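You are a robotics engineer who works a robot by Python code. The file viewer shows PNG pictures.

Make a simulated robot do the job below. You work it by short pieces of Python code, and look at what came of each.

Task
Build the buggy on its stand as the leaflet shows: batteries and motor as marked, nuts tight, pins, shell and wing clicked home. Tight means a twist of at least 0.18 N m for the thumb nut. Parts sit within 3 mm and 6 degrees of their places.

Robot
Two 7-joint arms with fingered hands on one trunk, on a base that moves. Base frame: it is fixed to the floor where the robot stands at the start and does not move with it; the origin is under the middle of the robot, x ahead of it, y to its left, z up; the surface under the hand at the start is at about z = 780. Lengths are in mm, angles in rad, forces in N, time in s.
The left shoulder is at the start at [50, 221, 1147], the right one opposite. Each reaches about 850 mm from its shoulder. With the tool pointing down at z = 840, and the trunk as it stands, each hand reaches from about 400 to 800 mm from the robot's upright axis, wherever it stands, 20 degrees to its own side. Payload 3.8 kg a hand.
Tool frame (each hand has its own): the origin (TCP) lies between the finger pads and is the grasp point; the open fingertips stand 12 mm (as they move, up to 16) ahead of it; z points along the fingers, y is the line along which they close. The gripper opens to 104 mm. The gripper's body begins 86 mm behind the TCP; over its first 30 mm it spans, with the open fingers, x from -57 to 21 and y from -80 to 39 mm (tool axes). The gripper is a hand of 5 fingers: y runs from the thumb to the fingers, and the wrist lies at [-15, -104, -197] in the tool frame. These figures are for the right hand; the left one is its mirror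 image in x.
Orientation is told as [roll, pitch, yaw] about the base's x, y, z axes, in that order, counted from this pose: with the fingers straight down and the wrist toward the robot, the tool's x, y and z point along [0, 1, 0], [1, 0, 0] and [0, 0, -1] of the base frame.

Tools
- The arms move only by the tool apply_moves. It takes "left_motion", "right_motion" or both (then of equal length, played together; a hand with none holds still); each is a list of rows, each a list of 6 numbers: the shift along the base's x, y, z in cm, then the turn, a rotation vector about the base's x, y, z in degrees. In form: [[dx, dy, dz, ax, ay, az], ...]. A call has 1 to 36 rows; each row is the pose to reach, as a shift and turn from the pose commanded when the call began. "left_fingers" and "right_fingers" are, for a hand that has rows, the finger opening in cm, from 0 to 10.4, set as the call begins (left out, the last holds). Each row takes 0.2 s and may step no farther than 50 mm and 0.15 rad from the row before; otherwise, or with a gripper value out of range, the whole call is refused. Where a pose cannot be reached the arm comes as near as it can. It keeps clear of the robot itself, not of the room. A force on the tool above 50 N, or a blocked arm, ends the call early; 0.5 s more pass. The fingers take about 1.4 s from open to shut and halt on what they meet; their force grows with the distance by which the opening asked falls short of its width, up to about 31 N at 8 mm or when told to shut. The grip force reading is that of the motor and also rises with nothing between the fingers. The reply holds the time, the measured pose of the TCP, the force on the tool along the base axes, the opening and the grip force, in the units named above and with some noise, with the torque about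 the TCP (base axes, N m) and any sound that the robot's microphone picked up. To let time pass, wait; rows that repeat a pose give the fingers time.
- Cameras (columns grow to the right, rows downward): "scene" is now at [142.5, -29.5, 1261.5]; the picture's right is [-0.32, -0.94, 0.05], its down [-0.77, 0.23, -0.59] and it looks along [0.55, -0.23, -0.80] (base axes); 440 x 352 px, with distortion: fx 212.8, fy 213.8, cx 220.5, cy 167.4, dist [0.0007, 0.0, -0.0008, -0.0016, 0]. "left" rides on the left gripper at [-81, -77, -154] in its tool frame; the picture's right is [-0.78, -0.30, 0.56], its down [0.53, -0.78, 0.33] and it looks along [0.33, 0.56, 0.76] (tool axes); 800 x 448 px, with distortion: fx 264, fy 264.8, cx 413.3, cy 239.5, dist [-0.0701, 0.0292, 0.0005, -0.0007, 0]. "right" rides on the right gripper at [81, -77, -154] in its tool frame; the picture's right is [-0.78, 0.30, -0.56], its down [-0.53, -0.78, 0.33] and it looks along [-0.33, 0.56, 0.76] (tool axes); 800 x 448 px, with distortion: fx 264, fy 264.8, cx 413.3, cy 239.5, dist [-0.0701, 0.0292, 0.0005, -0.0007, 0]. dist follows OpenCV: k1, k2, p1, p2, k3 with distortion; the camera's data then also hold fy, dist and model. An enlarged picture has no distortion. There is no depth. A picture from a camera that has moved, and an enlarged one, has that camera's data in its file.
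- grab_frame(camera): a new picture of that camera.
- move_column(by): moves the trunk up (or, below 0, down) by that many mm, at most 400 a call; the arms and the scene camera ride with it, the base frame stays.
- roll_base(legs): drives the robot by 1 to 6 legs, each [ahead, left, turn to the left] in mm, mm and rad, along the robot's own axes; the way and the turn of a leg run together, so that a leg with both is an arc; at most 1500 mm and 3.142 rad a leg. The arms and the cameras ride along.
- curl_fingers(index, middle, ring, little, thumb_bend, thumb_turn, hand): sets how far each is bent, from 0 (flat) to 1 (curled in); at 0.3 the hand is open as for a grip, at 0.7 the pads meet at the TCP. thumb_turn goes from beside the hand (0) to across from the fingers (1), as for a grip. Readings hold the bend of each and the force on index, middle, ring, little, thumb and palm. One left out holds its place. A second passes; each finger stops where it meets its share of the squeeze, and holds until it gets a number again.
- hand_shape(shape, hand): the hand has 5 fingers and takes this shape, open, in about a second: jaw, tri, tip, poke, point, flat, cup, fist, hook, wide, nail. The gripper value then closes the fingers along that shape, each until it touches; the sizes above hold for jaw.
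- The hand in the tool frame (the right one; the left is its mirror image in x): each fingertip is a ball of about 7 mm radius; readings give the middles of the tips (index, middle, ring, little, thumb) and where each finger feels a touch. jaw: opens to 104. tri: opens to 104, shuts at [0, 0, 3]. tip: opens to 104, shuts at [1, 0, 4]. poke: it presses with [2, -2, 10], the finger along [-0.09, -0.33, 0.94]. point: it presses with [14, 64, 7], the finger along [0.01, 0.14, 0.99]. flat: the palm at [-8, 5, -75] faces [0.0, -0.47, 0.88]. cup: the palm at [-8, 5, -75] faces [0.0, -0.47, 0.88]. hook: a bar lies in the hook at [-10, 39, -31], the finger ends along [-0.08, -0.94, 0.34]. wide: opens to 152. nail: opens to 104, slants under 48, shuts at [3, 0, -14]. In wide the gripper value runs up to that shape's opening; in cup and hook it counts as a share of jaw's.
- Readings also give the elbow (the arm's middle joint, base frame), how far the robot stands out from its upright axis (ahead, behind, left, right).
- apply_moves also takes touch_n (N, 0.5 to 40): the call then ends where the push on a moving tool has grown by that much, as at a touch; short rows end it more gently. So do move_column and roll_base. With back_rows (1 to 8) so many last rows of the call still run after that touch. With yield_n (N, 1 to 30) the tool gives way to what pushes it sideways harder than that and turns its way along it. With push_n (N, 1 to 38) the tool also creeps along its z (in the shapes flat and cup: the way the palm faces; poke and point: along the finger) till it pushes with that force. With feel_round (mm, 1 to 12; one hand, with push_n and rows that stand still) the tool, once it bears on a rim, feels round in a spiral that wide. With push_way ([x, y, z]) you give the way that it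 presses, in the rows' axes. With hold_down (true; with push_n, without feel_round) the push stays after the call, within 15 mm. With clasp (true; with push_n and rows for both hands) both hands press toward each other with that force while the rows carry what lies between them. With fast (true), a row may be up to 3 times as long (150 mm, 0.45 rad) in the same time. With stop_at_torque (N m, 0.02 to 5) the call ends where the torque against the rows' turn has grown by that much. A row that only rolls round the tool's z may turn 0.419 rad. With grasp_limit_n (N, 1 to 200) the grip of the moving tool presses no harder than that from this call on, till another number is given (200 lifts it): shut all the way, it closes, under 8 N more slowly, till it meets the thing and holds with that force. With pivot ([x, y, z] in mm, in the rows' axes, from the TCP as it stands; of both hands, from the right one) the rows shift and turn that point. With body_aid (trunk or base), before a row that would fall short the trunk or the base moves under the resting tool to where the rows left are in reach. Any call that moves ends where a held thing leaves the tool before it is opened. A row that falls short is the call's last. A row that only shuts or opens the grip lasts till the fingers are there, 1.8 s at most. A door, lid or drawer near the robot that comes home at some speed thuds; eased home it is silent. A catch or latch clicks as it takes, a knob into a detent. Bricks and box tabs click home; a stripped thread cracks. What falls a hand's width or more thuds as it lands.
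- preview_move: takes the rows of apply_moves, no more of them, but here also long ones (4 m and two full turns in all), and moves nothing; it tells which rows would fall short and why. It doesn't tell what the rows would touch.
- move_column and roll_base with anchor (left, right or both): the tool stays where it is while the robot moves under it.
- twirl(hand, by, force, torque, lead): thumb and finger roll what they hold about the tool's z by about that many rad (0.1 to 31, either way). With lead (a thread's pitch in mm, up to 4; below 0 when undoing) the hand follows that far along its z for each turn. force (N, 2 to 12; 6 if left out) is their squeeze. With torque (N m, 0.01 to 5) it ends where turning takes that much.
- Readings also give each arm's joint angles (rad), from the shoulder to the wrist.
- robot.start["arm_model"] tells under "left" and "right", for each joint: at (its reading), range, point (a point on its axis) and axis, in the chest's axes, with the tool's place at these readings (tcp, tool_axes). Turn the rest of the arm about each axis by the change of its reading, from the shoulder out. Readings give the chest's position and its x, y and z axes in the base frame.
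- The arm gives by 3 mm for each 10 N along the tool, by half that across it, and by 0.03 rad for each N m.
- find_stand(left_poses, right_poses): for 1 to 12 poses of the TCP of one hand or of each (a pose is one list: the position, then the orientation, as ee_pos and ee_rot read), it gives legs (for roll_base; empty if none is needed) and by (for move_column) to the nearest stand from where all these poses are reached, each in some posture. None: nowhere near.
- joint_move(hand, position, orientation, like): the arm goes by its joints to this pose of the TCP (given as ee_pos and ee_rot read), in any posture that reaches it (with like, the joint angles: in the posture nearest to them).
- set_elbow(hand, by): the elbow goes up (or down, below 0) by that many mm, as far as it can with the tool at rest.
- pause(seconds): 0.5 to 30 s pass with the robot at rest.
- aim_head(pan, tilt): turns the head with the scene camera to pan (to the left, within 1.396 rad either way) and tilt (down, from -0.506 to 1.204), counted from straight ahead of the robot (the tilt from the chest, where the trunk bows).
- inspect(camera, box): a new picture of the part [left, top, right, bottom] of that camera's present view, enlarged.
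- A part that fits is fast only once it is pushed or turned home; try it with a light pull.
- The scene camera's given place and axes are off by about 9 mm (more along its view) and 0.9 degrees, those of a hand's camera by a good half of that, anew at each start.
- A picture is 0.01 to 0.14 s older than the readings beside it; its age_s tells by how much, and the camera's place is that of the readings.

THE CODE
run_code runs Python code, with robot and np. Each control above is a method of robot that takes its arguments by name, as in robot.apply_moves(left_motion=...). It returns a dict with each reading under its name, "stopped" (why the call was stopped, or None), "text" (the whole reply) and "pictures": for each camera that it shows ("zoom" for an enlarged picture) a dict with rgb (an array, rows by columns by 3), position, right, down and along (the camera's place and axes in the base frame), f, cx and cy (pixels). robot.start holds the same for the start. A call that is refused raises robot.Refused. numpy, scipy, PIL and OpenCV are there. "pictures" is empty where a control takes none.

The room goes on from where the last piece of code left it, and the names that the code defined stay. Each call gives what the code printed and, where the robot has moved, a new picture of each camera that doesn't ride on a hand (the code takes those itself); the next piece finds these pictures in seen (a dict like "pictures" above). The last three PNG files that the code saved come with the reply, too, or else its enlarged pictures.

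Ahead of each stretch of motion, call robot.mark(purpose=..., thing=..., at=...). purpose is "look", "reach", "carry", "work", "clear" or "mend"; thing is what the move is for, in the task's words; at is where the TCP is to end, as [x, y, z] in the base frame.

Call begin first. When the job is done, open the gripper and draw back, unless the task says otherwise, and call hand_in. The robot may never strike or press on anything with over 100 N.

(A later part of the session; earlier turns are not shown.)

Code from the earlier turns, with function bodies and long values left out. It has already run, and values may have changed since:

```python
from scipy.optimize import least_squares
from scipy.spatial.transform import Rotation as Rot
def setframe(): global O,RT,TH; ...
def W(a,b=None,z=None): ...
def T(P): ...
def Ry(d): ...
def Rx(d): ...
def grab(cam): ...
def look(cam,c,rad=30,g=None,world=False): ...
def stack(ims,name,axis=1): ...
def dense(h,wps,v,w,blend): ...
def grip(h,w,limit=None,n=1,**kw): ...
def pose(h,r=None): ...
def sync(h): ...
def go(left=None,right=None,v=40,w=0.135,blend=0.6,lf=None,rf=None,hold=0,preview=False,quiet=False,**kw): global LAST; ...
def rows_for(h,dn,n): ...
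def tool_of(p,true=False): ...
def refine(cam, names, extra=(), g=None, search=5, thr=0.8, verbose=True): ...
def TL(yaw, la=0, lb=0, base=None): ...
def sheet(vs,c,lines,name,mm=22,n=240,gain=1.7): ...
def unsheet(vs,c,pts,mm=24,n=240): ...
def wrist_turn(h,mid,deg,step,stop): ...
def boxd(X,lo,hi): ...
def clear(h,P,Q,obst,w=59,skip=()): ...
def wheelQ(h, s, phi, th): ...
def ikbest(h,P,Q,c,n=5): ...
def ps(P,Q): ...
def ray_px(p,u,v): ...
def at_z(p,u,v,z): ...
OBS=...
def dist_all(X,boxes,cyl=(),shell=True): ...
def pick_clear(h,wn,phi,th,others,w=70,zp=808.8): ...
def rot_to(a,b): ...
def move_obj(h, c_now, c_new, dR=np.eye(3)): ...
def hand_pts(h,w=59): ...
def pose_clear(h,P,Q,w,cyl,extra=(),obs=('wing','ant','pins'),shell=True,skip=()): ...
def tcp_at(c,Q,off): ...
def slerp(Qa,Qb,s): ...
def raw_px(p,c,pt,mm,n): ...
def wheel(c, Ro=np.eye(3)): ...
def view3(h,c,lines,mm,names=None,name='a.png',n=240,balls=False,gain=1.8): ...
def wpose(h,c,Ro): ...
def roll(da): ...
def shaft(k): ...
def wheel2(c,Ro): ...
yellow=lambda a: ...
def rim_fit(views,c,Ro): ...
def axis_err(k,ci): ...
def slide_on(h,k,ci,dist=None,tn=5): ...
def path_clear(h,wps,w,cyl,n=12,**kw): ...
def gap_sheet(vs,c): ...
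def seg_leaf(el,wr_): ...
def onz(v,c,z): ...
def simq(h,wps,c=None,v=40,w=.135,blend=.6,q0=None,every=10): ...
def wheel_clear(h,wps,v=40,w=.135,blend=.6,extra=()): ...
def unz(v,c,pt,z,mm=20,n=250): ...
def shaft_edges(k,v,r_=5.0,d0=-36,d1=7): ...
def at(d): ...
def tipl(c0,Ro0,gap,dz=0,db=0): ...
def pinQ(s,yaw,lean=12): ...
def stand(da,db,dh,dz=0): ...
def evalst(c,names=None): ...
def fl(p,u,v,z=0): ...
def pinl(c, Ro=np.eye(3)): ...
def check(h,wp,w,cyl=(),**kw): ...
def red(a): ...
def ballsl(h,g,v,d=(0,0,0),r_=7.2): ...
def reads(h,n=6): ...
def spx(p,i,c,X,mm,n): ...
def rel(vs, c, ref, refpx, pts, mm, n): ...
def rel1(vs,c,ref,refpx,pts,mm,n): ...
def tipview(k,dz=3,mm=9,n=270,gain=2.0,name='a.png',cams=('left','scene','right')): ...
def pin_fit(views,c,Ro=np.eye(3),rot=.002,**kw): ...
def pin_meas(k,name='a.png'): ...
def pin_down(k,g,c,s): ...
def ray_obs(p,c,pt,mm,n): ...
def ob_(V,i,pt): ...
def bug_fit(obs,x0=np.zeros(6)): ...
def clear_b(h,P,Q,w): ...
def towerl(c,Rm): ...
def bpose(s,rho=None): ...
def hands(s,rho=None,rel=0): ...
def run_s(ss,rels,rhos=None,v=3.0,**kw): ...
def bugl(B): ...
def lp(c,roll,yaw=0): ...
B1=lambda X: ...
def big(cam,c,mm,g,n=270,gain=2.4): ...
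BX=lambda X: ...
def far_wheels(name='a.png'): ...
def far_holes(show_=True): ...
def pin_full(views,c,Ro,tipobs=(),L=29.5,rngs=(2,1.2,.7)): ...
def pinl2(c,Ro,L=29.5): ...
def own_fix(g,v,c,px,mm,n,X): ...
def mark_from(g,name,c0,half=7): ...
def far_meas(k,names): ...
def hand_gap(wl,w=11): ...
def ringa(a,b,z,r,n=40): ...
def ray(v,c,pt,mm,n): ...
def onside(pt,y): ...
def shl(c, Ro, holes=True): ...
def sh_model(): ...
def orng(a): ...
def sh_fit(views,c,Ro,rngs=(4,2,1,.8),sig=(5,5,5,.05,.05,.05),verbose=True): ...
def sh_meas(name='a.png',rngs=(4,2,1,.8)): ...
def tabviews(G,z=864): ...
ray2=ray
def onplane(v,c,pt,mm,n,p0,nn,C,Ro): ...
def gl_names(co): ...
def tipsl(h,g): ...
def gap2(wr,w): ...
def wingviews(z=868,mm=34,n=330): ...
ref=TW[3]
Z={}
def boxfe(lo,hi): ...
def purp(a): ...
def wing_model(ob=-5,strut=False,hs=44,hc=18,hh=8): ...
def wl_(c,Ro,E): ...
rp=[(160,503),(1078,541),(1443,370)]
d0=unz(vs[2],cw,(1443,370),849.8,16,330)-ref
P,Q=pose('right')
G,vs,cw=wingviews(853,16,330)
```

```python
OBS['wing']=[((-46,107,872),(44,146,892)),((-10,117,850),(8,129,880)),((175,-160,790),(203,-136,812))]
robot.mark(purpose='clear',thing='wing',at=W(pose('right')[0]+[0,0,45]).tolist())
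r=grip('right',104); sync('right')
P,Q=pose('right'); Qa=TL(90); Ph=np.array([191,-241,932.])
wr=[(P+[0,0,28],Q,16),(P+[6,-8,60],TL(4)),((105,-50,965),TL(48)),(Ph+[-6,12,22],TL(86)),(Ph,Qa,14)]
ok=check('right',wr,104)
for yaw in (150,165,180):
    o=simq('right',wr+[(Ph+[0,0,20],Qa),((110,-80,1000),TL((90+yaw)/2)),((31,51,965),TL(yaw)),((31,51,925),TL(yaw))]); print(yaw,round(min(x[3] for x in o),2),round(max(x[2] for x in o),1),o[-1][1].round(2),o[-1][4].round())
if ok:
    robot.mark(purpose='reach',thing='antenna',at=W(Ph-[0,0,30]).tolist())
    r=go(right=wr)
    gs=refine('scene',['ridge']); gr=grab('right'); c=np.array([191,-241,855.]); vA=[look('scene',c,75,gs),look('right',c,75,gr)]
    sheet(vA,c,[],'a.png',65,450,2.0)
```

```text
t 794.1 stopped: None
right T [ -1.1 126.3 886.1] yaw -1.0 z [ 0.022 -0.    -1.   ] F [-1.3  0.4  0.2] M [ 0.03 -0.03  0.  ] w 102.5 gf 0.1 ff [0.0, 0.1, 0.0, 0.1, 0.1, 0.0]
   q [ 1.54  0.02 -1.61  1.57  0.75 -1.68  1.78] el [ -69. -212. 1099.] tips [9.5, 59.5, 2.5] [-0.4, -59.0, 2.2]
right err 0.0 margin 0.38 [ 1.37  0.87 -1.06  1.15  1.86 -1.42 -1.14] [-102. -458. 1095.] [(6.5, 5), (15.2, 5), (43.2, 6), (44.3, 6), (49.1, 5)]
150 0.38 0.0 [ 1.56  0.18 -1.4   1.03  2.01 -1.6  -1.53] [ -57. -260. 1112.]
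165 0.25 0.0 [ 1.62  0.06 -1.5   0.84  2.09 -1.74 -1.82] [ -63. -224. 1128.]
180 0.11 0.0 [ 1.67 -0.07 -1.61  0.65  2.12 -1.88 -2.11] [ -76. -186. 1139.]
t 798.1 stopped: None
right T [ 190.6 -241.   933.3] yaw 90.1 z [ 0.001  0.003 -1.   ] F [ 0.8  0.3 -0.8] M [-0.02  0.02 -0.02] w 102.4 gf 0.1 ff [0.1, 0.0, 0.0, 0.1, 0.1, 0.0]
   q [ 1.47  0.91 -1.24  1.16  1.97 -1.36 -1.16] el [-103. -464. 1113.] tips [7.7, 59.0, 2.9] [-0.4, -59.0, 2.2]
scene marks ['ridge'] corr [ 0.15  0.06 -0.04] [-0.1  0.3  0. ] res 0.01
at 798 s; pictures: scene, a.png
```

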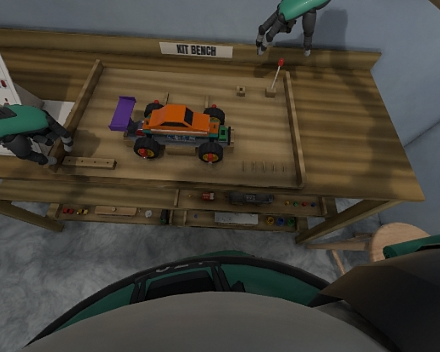

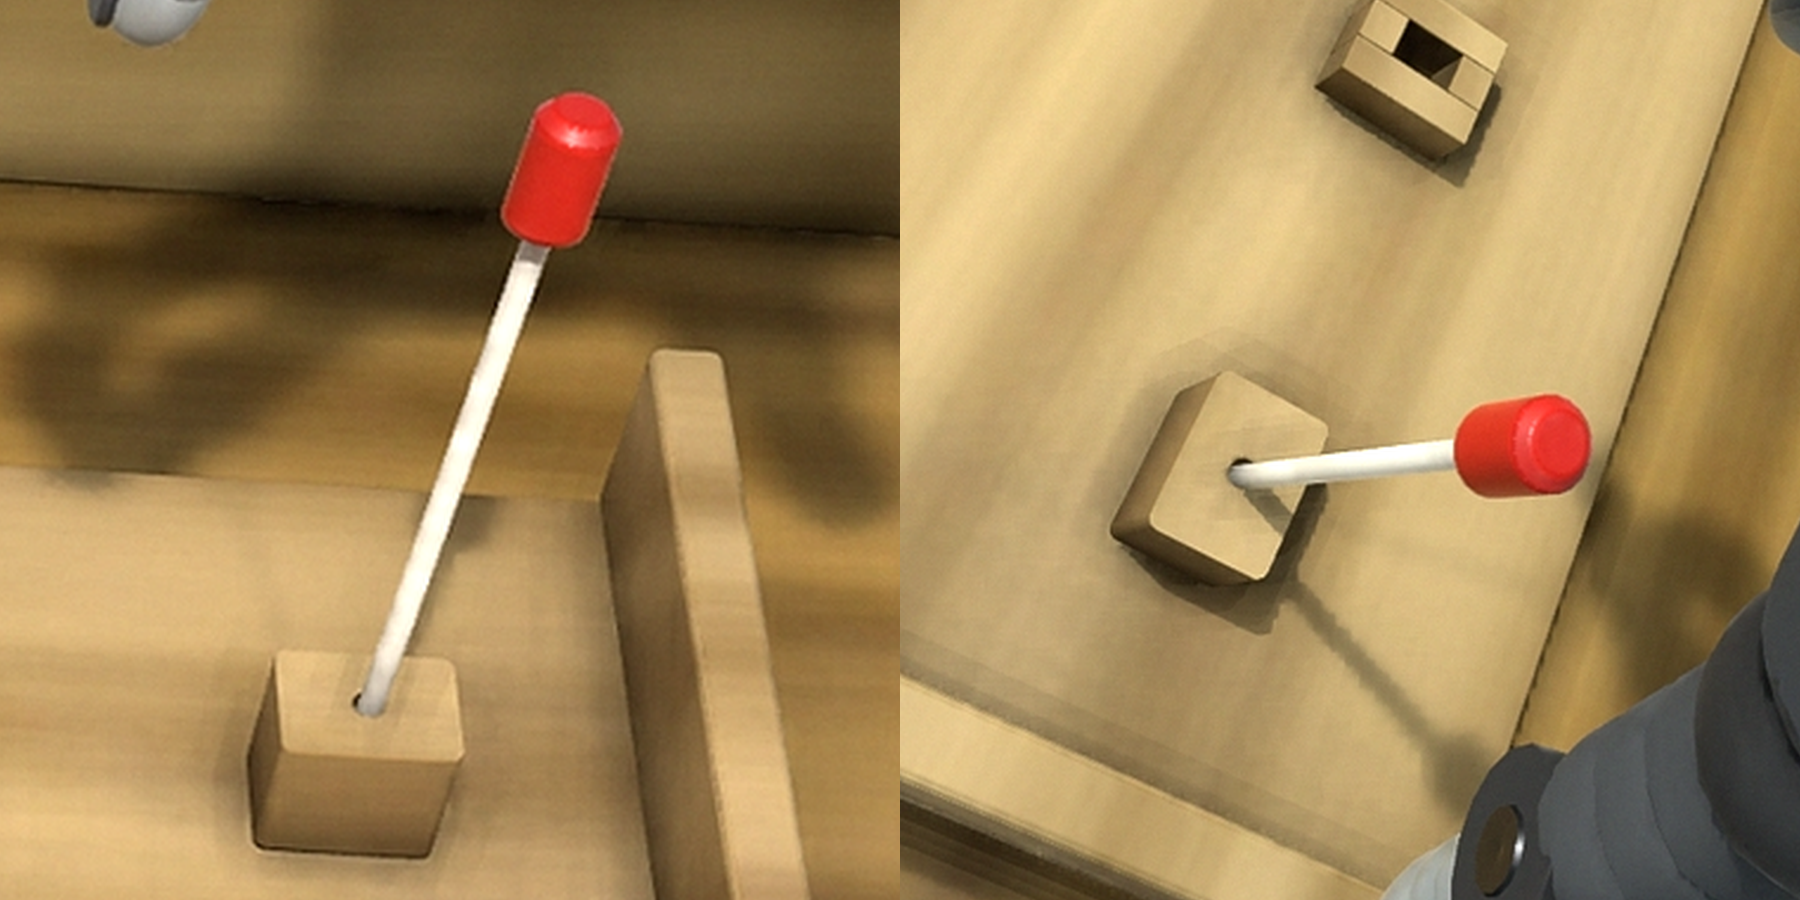

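```python
top=unsheet(vA,c,[(581,111),(1560,445)],65,450); foot=unsheet(vA,c,[(371,705),(1242,477)],65,450); cor1=unsheet(vA,c,[(278,753),(1227,370)],65,450)
print('right only',unz(vA[1],c,(1560,445),top[2],65,450).round(1),unz(vA[1],c,(1242,477),809.5,65,450).round(1),'scene',unz(vA[0],c,(371,705),809.5,65,450).round(1))
print(T(tool_of(gr,True)[0]).round(1))
cs=np.array([31,50,840.]); stack([big('right',cs,40,gr,400,2.6),big('right',np.array([0,10,850.]),150,gr,400,2.0)],'a.png')
```

```text
[ 196.26 -244.91  906.06] res px [[-3.5, -5.6], [-6.6, 3.0]]
[ 190.96 -239.93  809.64] res px [[-4.5, -4.6], [-5.6, 3.0]]
[ 180.9  -225.2   808.35] res px [[-4.9, -5.2], [-6.0, 3.1]]
right only [ 197.  -244.2  906.1] [ 191.7 -239.   809.5] scene [ 190.2 -240.6  809.5]
[ 190.9 -240.4  932.8]
at 798 s; pictures: a.png
```

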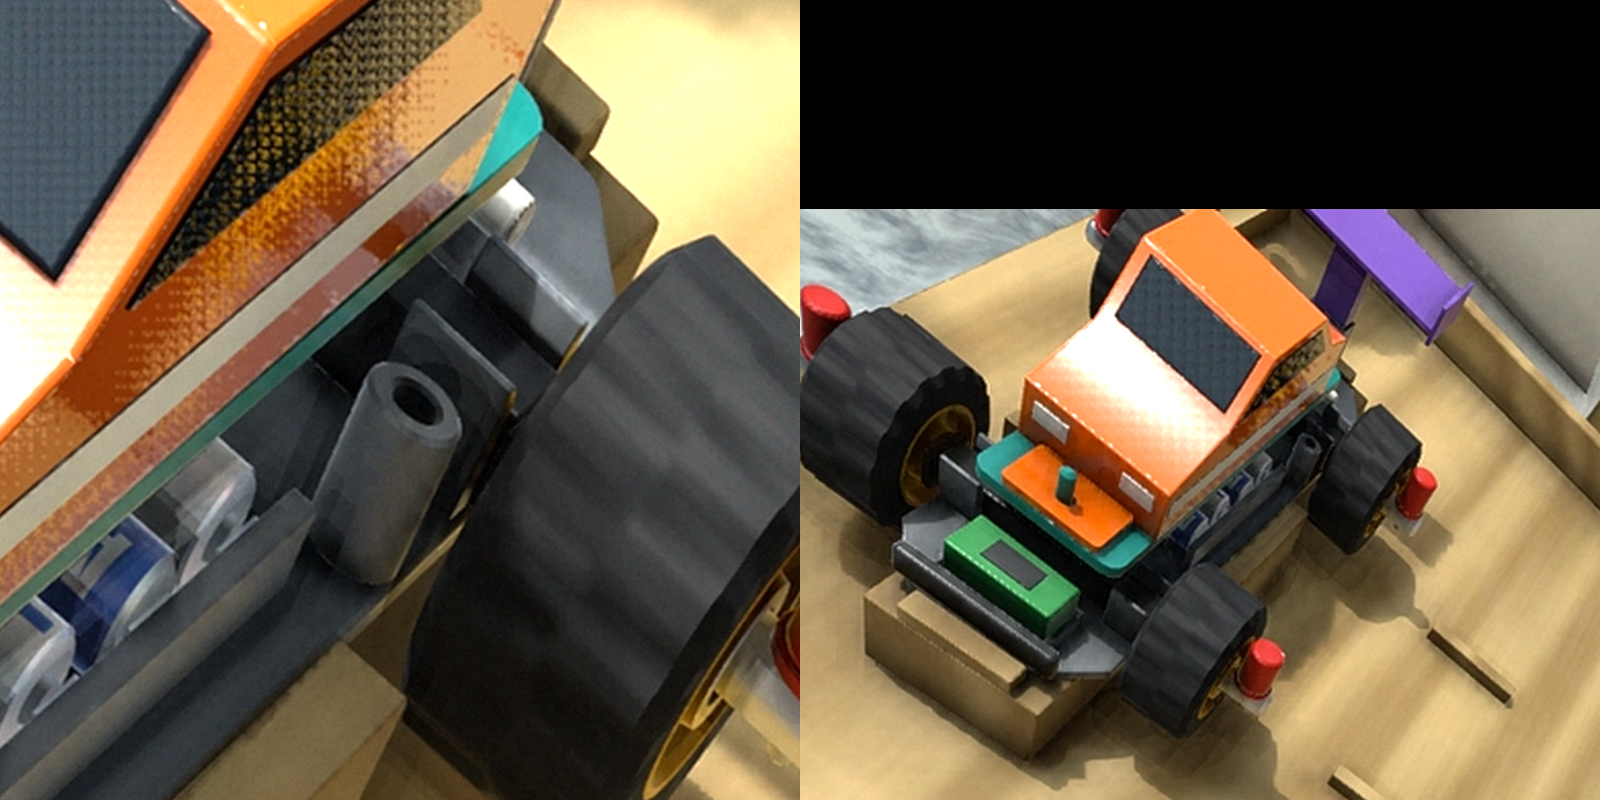

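```python
ax=np.array([5.3,-5.2,96.6]); ax/=np.linalg.norm(ax); dRa=Rot.align_vectors([ax],[[0,0,1.]])[0].as_matrix()
P,Q=pose('right'); Qg=RT@dRa@RT.T@Q; gp_=np.array([197,-244.2,906.1])-9*ax
Pg=tcp_at(gp_,Qg,[-0.3,0.2,3.3])+(P-T(tool_of(gr,True)[0]))*[1,1,0.3]; print(Pg)
robot.mark(purpose='reach',thing='antenna',at=W(Pg).tolist())
r=go(right=[(Pg+20*ax,Qg,5),(Pg,Qg,7)],rf=30,blend=.4); print(r['right_fingertips'])
gs=refine('scene',['ridge']); gr=grab('right'); c=gp_; vA=[look('scene',c,34,gs),look('right',c,34,gr)]
sheet(vA,c,[],'a.png',30,400,2.0);
P_,Q_=tool_of(gr,True); print([T(P_+Q_@np.array(t)).round(1) for t in np.array(r['right_fingertips'])[[0,1,4]]])
```

```text
[ 196.45694346 -244.66770176  900.19408379]
t 800.1 stopped: None
right T [ 196.9 -244.   900.6] yaw 90.2 z [-0.052  0.058 -0.997] F [ 0.  -0.1  0.2] M [-0.    0.01 -0.02] w 29.5 gf 0.1 ff [0.0, 0.0, 0.1, 0.0, 0.0, 0.0]
   q [ 1.41  0.84 -1.22  1.    2.02 -1.38 -1.26] el [ -95. -445. 1099.] tips [7.9, 21.6, 4.0] [0.2, -22.7, 3.2]
[[7.9, 21.6, 4.0], [-8.4, 22.7, 4.1], [-25.3, -7.3, -55.7], [-36.5, -7.3, -61.1], [0.2, -22.7, 3.2]]
scene marks ['ridge'] corr [ 0.16  0.05 -0.04] [-0.1  0.4  0. ] res 0.01  
[array([ 188.9, -221.8,  898.8]), array([ 205.2, -220.6,  897.8]), array([ 196.7, -266. ,  896.5])]
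at 800 s; pictures: scene, a.png
```

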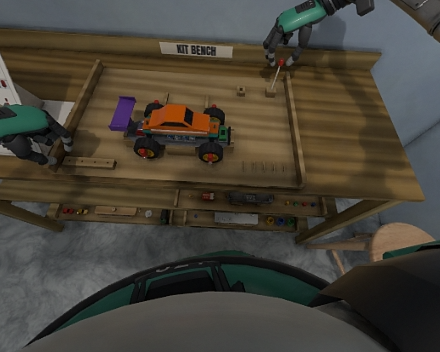

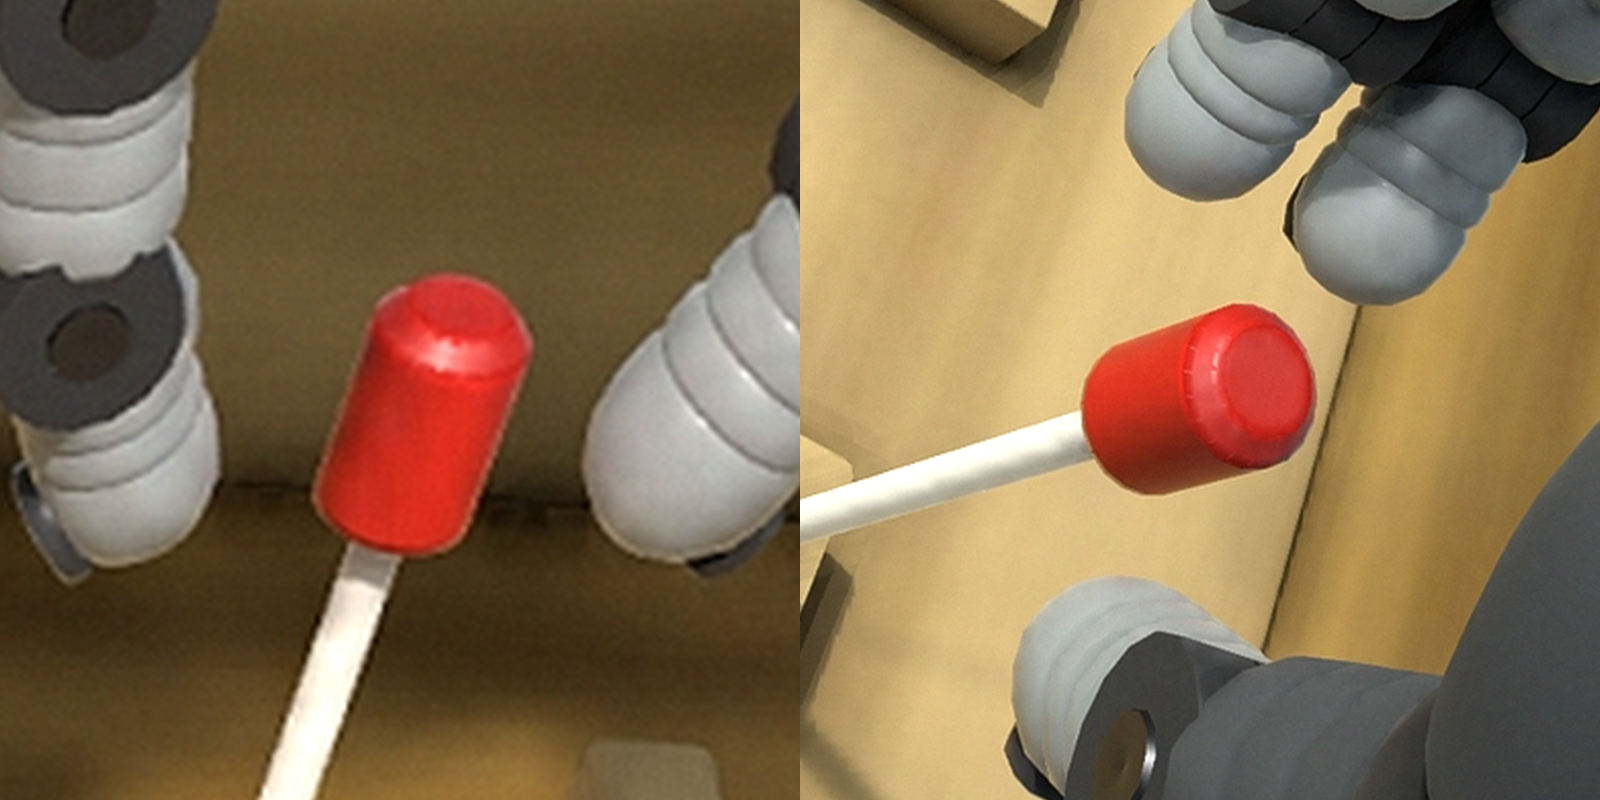

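```python
tp=unsheet(vA,c,[(455,307),(1268,386)],30,400); bi=unsheet(vA,c,[(132,478),(1210,116)],30,400); bt=unsheet(vA,c,[(678,463),(1117,683)],30,400)
hc=tp-9*ax; print('head',hc.round(1),'index',(bi-hc).round(1),'thumb',(bt-hc).round(1))
if abs((bt-hc)[0])<2.5 and abs((bt-hc)[2])<4:
    r=grip('right',0,6); print(r['right_fingertips'])
    gs=refine('scene',['ridge']); gr=grab('right'); c=np.array([193,-242,858.]); vA=[look('scene',c,70,gs),look('right',c,70,gr)]
    sheet(vA,c,[],'a.png',62,450,2.0)
```

```text
[ 196.67 -244.97  905.54] res px [[-3.9, -8.5], [-8.5, 3.4]]
[ 188.85 -222.39  896.38] res px [[-8.2, -18.3], [-16.8, 6.5]]
[ 197.85 -265.31  893.49] res px [[-6.8, -11.2], [-12.4, 5.9]]
head [ 196.2 -244.5  896.6] index [-7.3 22.1 -0.2] thumb [  1.7 -20.8  -3.1]
t 801.6 stopped: None
right T [ 196.8 -243.7  900.4] yaw 90.1 z [-0.053  0.06  -0.997] F [-0.5 -0.4  0.4] M [ 0.01 -0.02 -0.01] w 3.3 gf 6.5 ff [4.0, 0.6, 0.0, 0.1, 4.4, 0.1]
   q [ 1.41  0.84 -1.22  1.    2.02 -1.38 -1.26] el [ -95. -445. 1099.] tips [8.5, 6.0, 4.5] [-1.1, -12.7, 3.1]
  > right_touch: [[5.8, 3.3, 4.9], [-3.2, 2.0, 4.0], -, -, [0.9, -7.0, 3.5]]
[[8.5, 6.0, 4.5], [-9.0, 5.6, 2.1], [-25.4, -6.3, -57.0], [-36.1, -7.9, -63.7], [-1.1, -12.7, 3.1]]
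scene marks ['ridge'] corr [ 0.17  0.04 -0.04] [-0.1  0.4  0. ] res 0.01
at 802 s; pictures: scene, a.png
```

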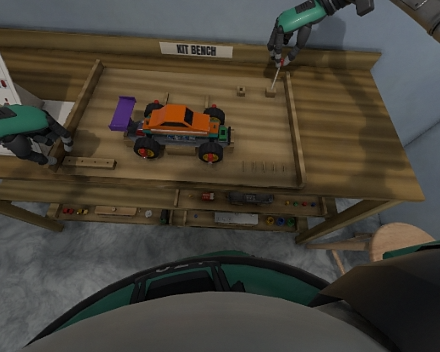

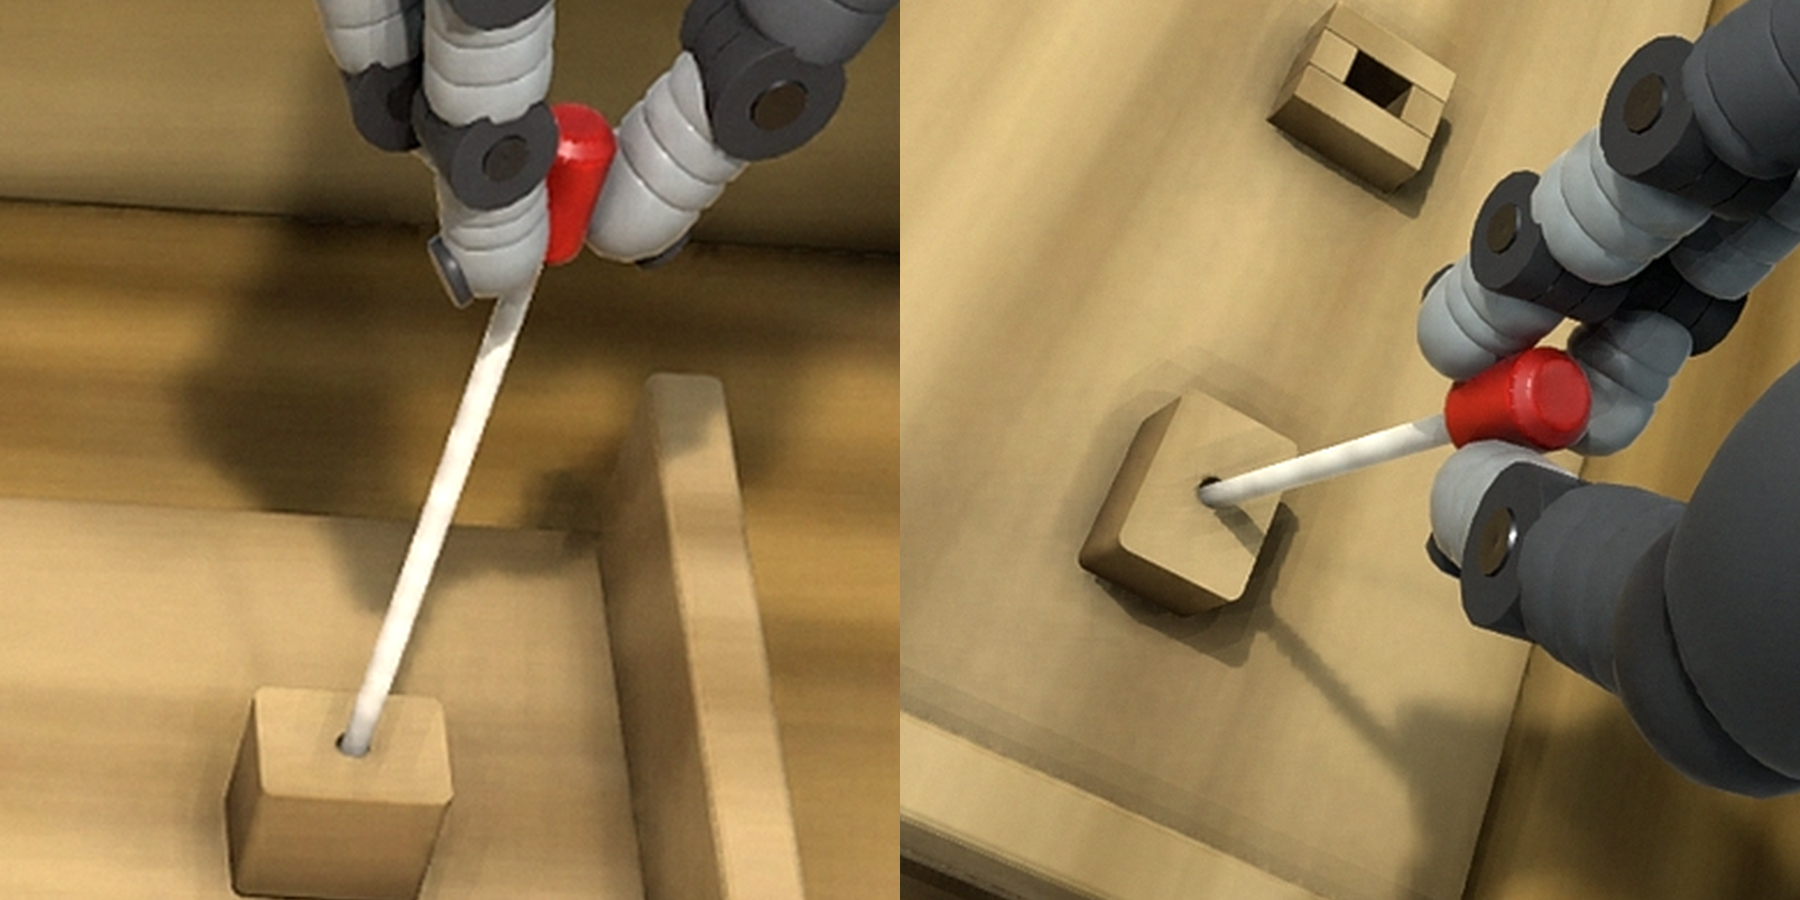

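```python
P,Q=pose('right'); Qe=TL(160); Ph=np.array([36,48,1006.])
wr=[(P+24*ax,Q,8),(P+50*ax+[-3,4,0],Q,22),((160,-150,990),TL(112)),((85,5,1016),TL(150)),(Ph,Qe,22)]
o=simq('right',wr+[((31,51,930),Qe)]); print(round(min(x[3] for x in o),2),round(max(x[2] for x in o),1),o[-1][1].round(2))
t=robot.preview_move(right_motion=rows_for('right',dense('right',wr+[((31,51,930),Qe)],40,.135,.6),24))['text']; print(t[:200])
if t.startswith('every row'):
    robot.mark(purpose='carry',thing='antenna into its socket',at=W(np.array([31,51,932.])).tolist())
    r=go(right=wr,v=36,w=.12); print(r['right_fingertips'])
    gs=refine('scene',['ridge']); gl=grab('left'); gr=grab('right'); c=np.array([36,48,950.]); G=(gs,gl,gr)
    vA=[look(cm,c,75,g_) for cm,g_ in zip(('scene','left','right'),G)]; print([v is not None for v in vA]); vA=[v for v in vA if v]
    sheet(vA,c,[],'a.png',66,330,2.0)
```

```text
0.21 0.0 [ 1.61  0.11 -1.47  0.91  2.07 -1.7  -1.72]
every row is in reach
right fingertips at the last pose, as now bent (base frame): [[419.0, -89.0, 925.0], [431.0, -76.0, 927.0], [451.0, -71.0, 987.0], [458.0, -63.0, 993.0], [440.0, -93.0, 927.0]]
t 805.9 stopped: None
right T [  35.5   47.5 1007.2] yaw 159.9 z [ 0.002  0.002 -1.   ] F [ 0.4 -0.5 -0.4] M [ 0.   -0.01  0.04] w 1.6 gf 4.7 ff [4.3, 0.6, 0.0, 0.2, 4.9, 0.0]
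   q [ 1.67  0.09 -1.28  0.88  2.01 -1.86 -1.63] el [ -60. -230. 1147.] tips [10.5, 6.0, 3.9] [-0.6, -12.3, 2.9]
  > right_touch: [[6.6, 3.0, 4.9], [-3.1, 3.0, 2.2], -, -, [1.0, -6.6, 2.8]]
[[10.5, 6.0, 3.9], [-9.0, 5.6, 2.1], [-26.1, -7.1, -61.9], [-36.1, -6.6, -67.8], [-0.6, -12.3, 2.9]]
scene marks ['ridge'] corr [ 0.17  0.06 -0.04] [-0.1  0.4  0. ] res 0.01  
[True, True, True]
at 806 s; pictures: scene, a.png
```

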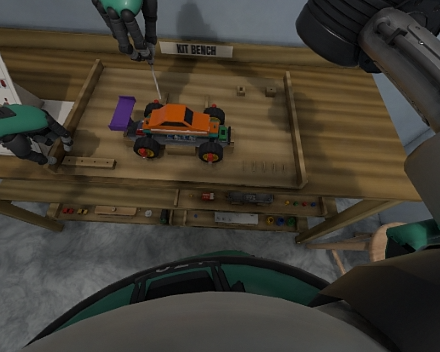

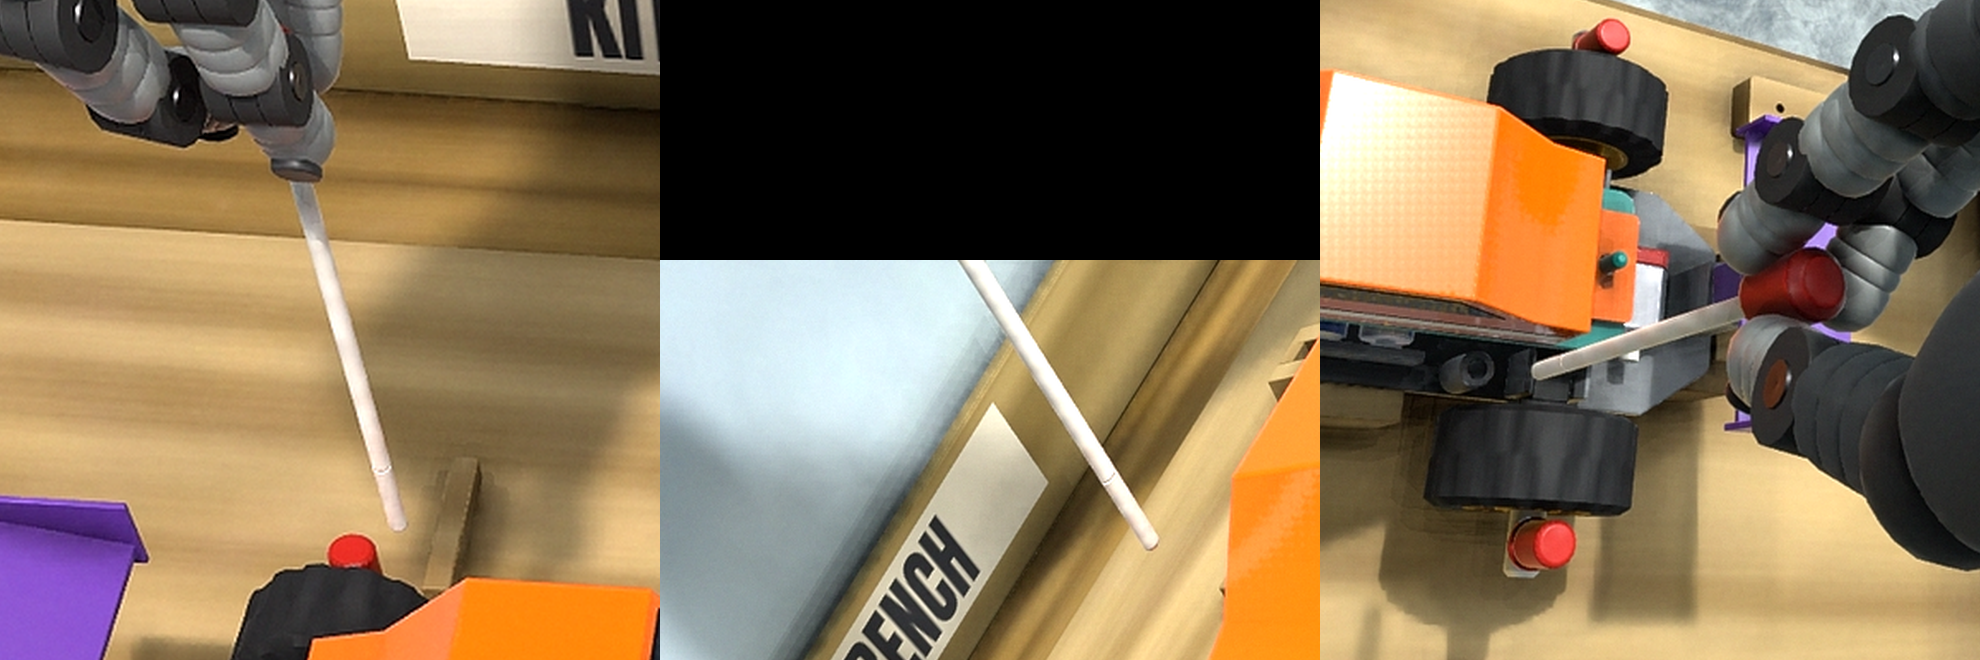

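```python
ctip=np.array([36,48,905.]); vT=[look(cm,ctip,26,g_) for cm,g_ in zip(('scene','left','right'),G)]
cpg=np.array([0,79,862.]); vP=[look(cm,cpg,18,g_) for cm,g_ in zip(('scene','left','right'),G)]
cs=np.array([31,50,840.]); vSk=look('right',cs,18,gr); chd=np.array([36,47,1008.]); vH=look('right',chd,18,gr); crf=np.array([75,75,851.6]); vRF=[look(cm,crf,18,g_) for cm,g_ in zip(('scene','left','right'),G)]
stack([sheet(vT,ctip,[],None,20,220,2.0),sheet(vP,cpg,[],None,12,220,2.0),sheet(vRF,crf,[],None,12,220,2.0)],'a.png',0)
stack([sheet([vSk],cs,[],None,12,300,4.0),sheet([vH],chd,[],None,14,300,2.0)],'b.png')
```

```text
at 806 s; pictures: a.png, b.png
```

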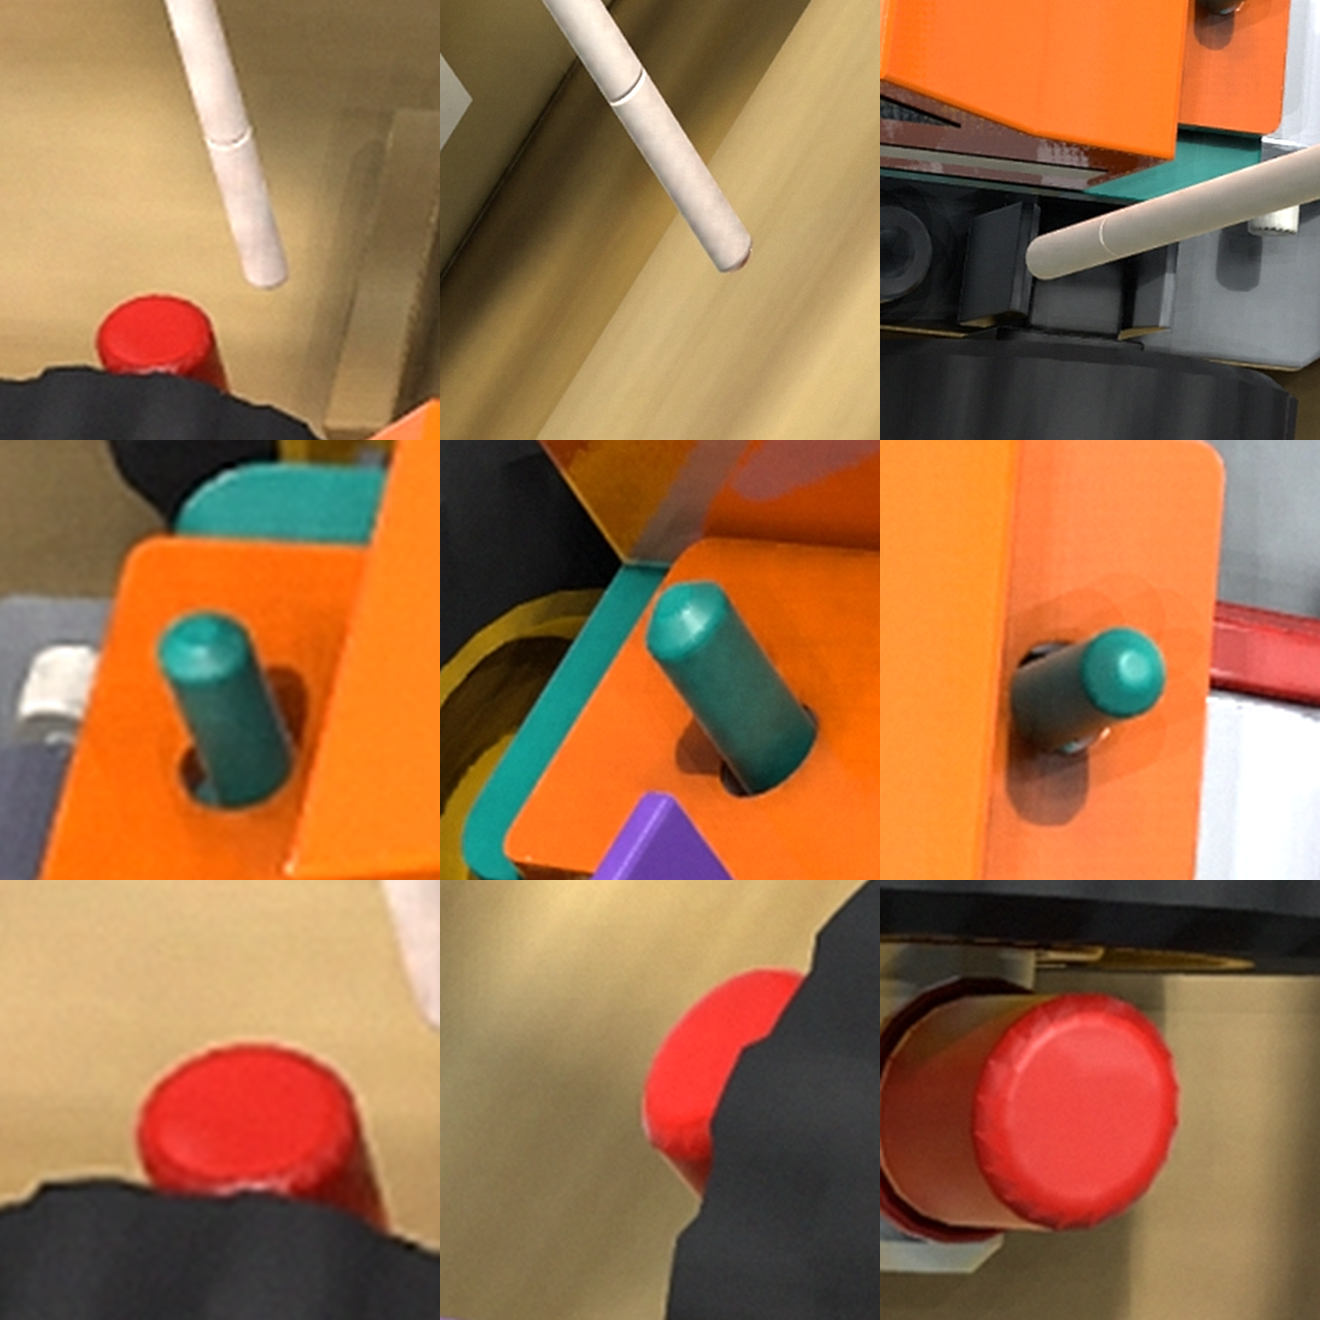

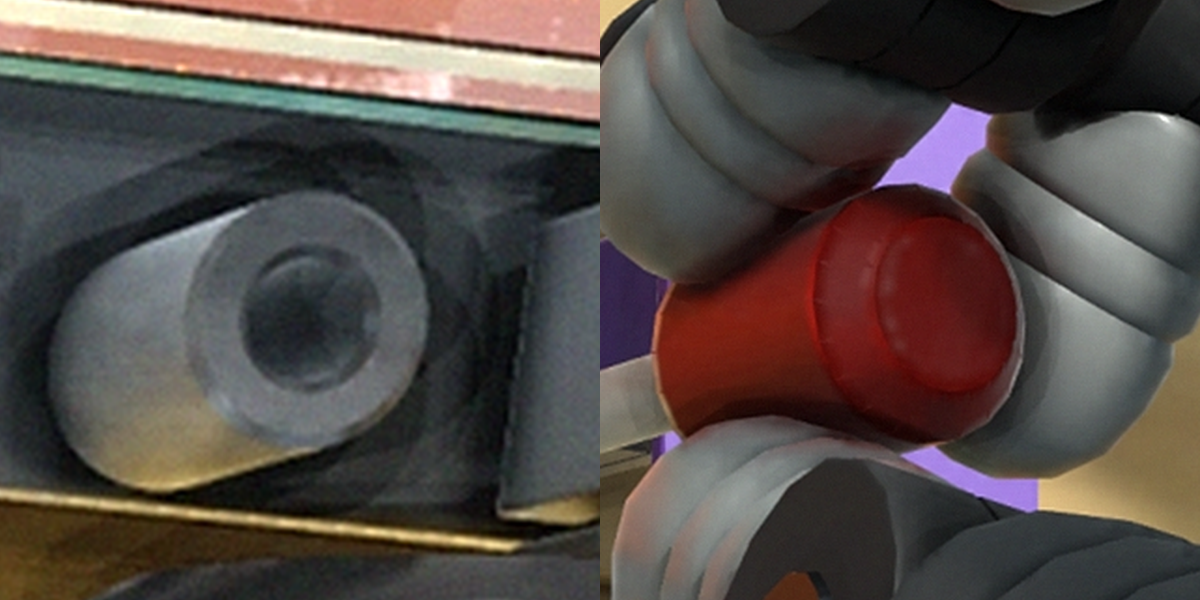

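```python
def rays(v,c,pt,mm,n): o,d=ray2(v,c,pt,mm,n); return o,d/np.linalg.norm(d)
def trir(R_):
    A=np.zeros((3,3)); b=np.zeros(3)
    for o,d in R_: M=np.eye(3)-np.outer(d,d); A+=M; b+=M@o
    X=np.linalg.solve(A,b); return X,[round(float(np.linalg.norm(np.cross(X-o,d))),2) for o,d in R_]
def atz(R_,z): o,d=R_; return o+d*(z-o[2])/d[2]
Rp=[rays(v,cpg,p,12,220) for v,p in zip(vP,[(205,655),(687,622),(1122,673)])]; print(trir(Rp)); pg=atz(Rp[0],863.0); print(pg)
offs=[(np.eye(3)-np.outer(d,d))@(pg-o) for o,d in Rp]; print(np.round(offs,2))
sh=lambda R_,k:(R_[0]+offs[k],R_[1])
tipX,e1=trir([sh(rays(v,ctip,p,20,220),k) for k,(v,p) in enumerate(zip(vT,[(267,274),(736,255),(1046,257)]))])
seam,e2=trir([sh(rays(v,ctip,p,20,220),k) for k,(v,p) in enumerate(zip(vT,[(229,136),(626,86),(1118,236)]))]); print('tip',tipX.round(2),e1,'seam',seam.round(2),e2)
sock=atz(sh(rays(vSk,cs,(311,319),12,300),2),840.2); print('socket',sock.round(2))
print('RF pin',trir([sh(rays(vRF[k],crf,p,12,220),k) for k,p in ((0,(245,1115)),(2,(1082,1108)))]))
cA=np.array([36,48,950.]); 
# rod axis from its upper part: scene and right rays against the tip
Rh=sh(rays(vH,chd,(946,303),14,300),2); Rs_=sh(rays(vA[0],cA,(302,190),66,330),0); Rl_=sh(rays(vA[1],cA,(975,268),66,330),1)
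def resid(x):
    d=np.array([x[0],x[1],1]); d/=np.linalg.norm(d); out=[]
    for o,u in (Rh,Rs_,Rl_): n=np.cross(d,u); out.append((o-tipX)@n/np.linalg.norm(n))
    return out
s=least_squares(resid,[0,0]); axA=np.array([*s.x,1]); axA/=np.linalg.norm(axA); print('axis',axA.round(4),s.fun.round(2))
o,u=Rh; tt=np.linalg.lstsq(np.stack([axA,-u],1),o-tipX,rcond=None)[0]; print('length',tt[0])
print(T(tool_of(gr,True)[0]).round(1),pose('right')[0])
```

```text
(array([ -0.48078052,  78.80593265, 863.27367881]), [0.7, 1.87, 1.53])
[ -0.37296814  79.63923195 863.        ]
[[-0.   -0.    0.  ]
 [ 1.23  2.33 -0.14]
 [-1.02 -0.27  0.14]]
tip [ 37.5   45.85 897.09] [0.2, 0.25, 0.15] seam [ 37.47  45.75 913.89] [0.11, 0.03, 0.11]
socket [ 30.62  50.15 840.2 ]
RF pin (array([ 74.34984221,  73.73240159, 851.47709539]), [0.03, 0.03])
axis [-0.0129  0.0017  0.9999] [ 0.04 -0.04  0.1 ]
length 115.69685830009614
[  36.6   47.4 1006. ] [  36.   48. 1006.]
at 806 s; pictures: none, as the robot has not moved
```

```python
dR=Ry(0.74)@Rx(0.1); P1,Q1=move_obj('right',tipX,sock+[0,0,3.2],dR); print(P1)
Pq,Qq=tool_of(gr,True); TIP=Qq.T@(W(tipX-offs[2])-Pq); print('tip in tool',TIP.round(2))
robot.mark(purpose='carry',thing='antenna into its socket',at=W(P1-[0,0,19]).tolist())
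r=go(right=[(P1+[2,-0.5,32],Q1,10),(P1+[0.6,0,8],Q1,9),(P1,Q1,4)],blend=.4); print(r['right_fingertips'])
def antviews():
    gs=refine('scene',['ridge']); gl=grab('left'); gr=grab('right'); G=(gs,gl,gr); cs=np.array([31,50,842.]); cm_=np.array([31,50,910.])
    v1=look('right',cs,18,gr); v2=[look(cm,cm_,50,g_) for cm,g_ in zip(('scene','left','right'),G)]; v3=[look(cm,cpg,18,g_) for cm,g_ in zip(('scene','left','right'),G)]
    stack([sheet(v2,cm_,[],None,45,260,2.0),np.concatenate([sheet([v1],cs,[],None,10,260,3.2),sheet([v3[0],v3[2]],cpg,[],None,12,260,2.0)],1)],'a.png',0); return G,v1,v2,v3,cs,cm_
G,vK,vM,vP,cs,cm_=antviews()
```

```text
[ 30.52182626  52.11116928 952.32875348]
tip in tool [  0.52  -2.23 109.06]
t 808.0 stopped: None
right T [ 29.7  52.7 951.8] yaw 159.9 z [-0.011  0.003 -1.   ] F [ 0.4 -0.1 -0.7] M [0.03 0.02 0.01] w 1.6 gf 3.6 ff [4.4, 0.6, 0.1, 0.1, 4.9, 0.0]
   q [ 1.59  0.1  -1.34  0.91  2.   -1.78 -1.66] el [ -61. -233. 1121.] tips [10.5, 6.0, 3.9] [-0.6, -12.3, 2.9]
  > right_touch: [[5.3, 3.3, 4.4], [-3.4, 3.1, 3.1], -, -, [1.5, -6.4, 2.7]]
[[10.5, 6.0, 3.9], [-9.0, 5.6, 2.1], [-26.1, -7.1, -61.9], [-36.1, -6.6, -67.8], [-0.6, -12.3, 2.9]]
scene marks ['ridge'] corr [ 0.14  0.06 -0.04] [-0.1  0.3  0. ] res 0.01
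at 808 s; pictures: scene, a.png
```

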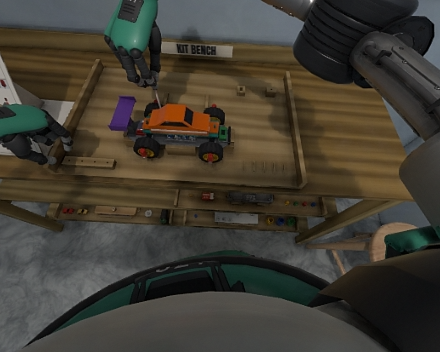

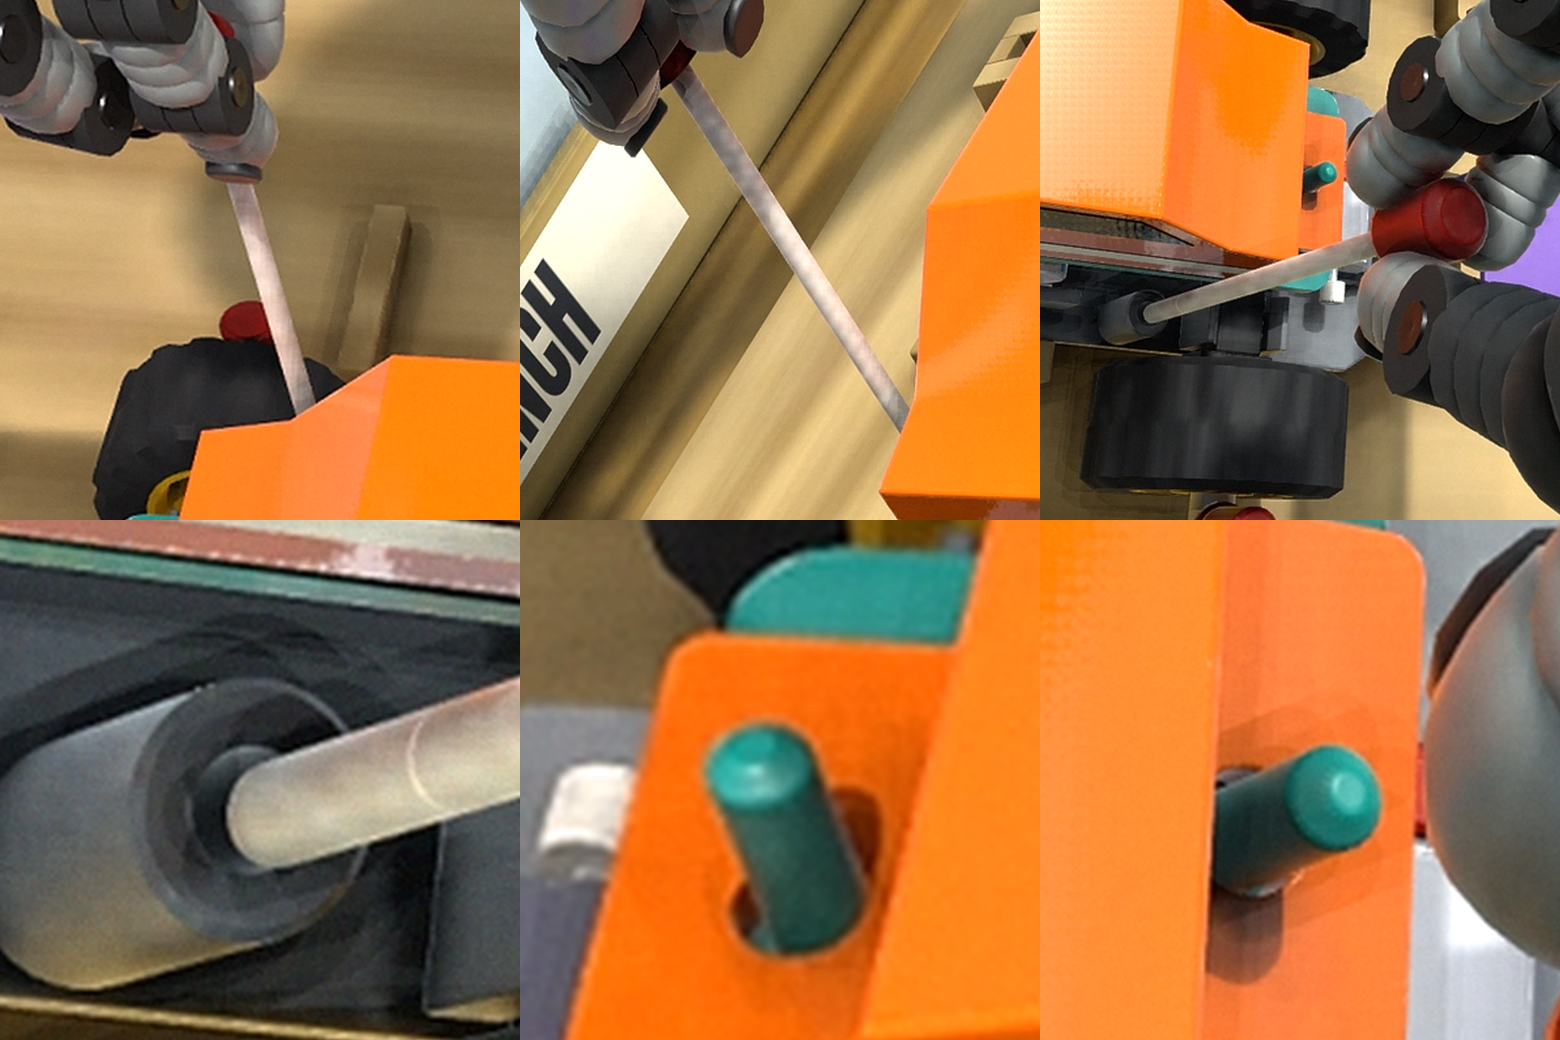

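```python
Pq,Qq=tool_of(G[2],True); tz=T(Pq+Qq@TIP); 
Rp=[rays(vP[0],cpg,(759,767),12,260),rays(vP[2],cpg,(1332,798),12,260)]; pg2=atz(Rp[0],863.0); o,d=Rp[1]; off2=(np.eye(3)-np.outer(d,d))@(pg2-o); print(pg2.round(2),off2.round(2))
f_=lambda R_:(R_[0]+off2,R_[1])
tz=tz+off2; tp=atz(f_(rays(vK,cs,(272,818),10,260)),tz[2]); sk=atz(f_(rays(vK,cs,(252,809),10,260)),840.2); print('own',tz.round(2),'seen',tp.round(2),'socket',sk.round(2),'diff',(tp-sk).round(2))
# the rod's line in the scene view
for p in ((243,190),(300,395)): print(atz(rays(vM[0],cm_,p,45,260),0)*0+ (lambda R_:R_[0]+R_[1]*(tp[0]-R_[0][0])/R_[1][0])(rays(vM[0],cm_,p,45,260)))
```

```text
[  0.07  79.86 863.  ] [-0.72 -0.29  0.06]
own [ 31.4   50.02 842.62] seen [ 31.65  50.07 842.62] socket [ 31.03  50.17 840.2 ] diff [ 0.63 -0.1   2.42]
[ 31.65467318  49.69548014 925.0380408 ]
[ 31.65467318  50.31774355 877.03215097]
at 808 s; pictures: none, as the robot has not moved
```

```python
P,Q=pose('right')
r=go(right=[(P+[-0.6,0.1,-1.2],Q,1.5),(P+[-0.6,0.1,-7],Q,2),(P+[-0.6,0.1,-22],Q,3)],blend=.25,touch_n=2.2)
G,vK,vM,vP,cs,cm_=antviews()
```

```text
t 810.7 stopped: stopped in row 10 (right hand): the force on the tool changed by as much as was asked; the commanded pose now lies on the row's line, as far along as the tool got
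right T [ 29.7  52.  932. ] yaw 159.9 z [-0.009  0.002 -1.   ] F [ 0.3 -0.9  0.9] M [0.01 0.03 0.01] w 3.0 gf 5.4 ff [5.6, 0.9, 0.1, 0.0, 5.7, 0.0]
   q [ 1.56  0.1  -1.34  0.91  1.97 -1.75 -1.68] el [ -61. -234. 1111.] tips [9.3, 5.4, 5.7] [-0.6, -12.3, 2.9]
  > right_touch: [[5.9, 2.7, 5.6], [-2.8, 2.2, 2.8], -, -, [1.9, -6.6, 3.0]]
  > stopped in row 10 (right hand): the force on the tool changed by as much as was asked; the commanded pose now lies on the row's line, as far along as the tool got
scene marks ['ridge'] corr [ 0.13  0.04 -0.03] [-0.1  0.3  0. ] res 0.0
at 811 s; pictures: scene, a.png
```

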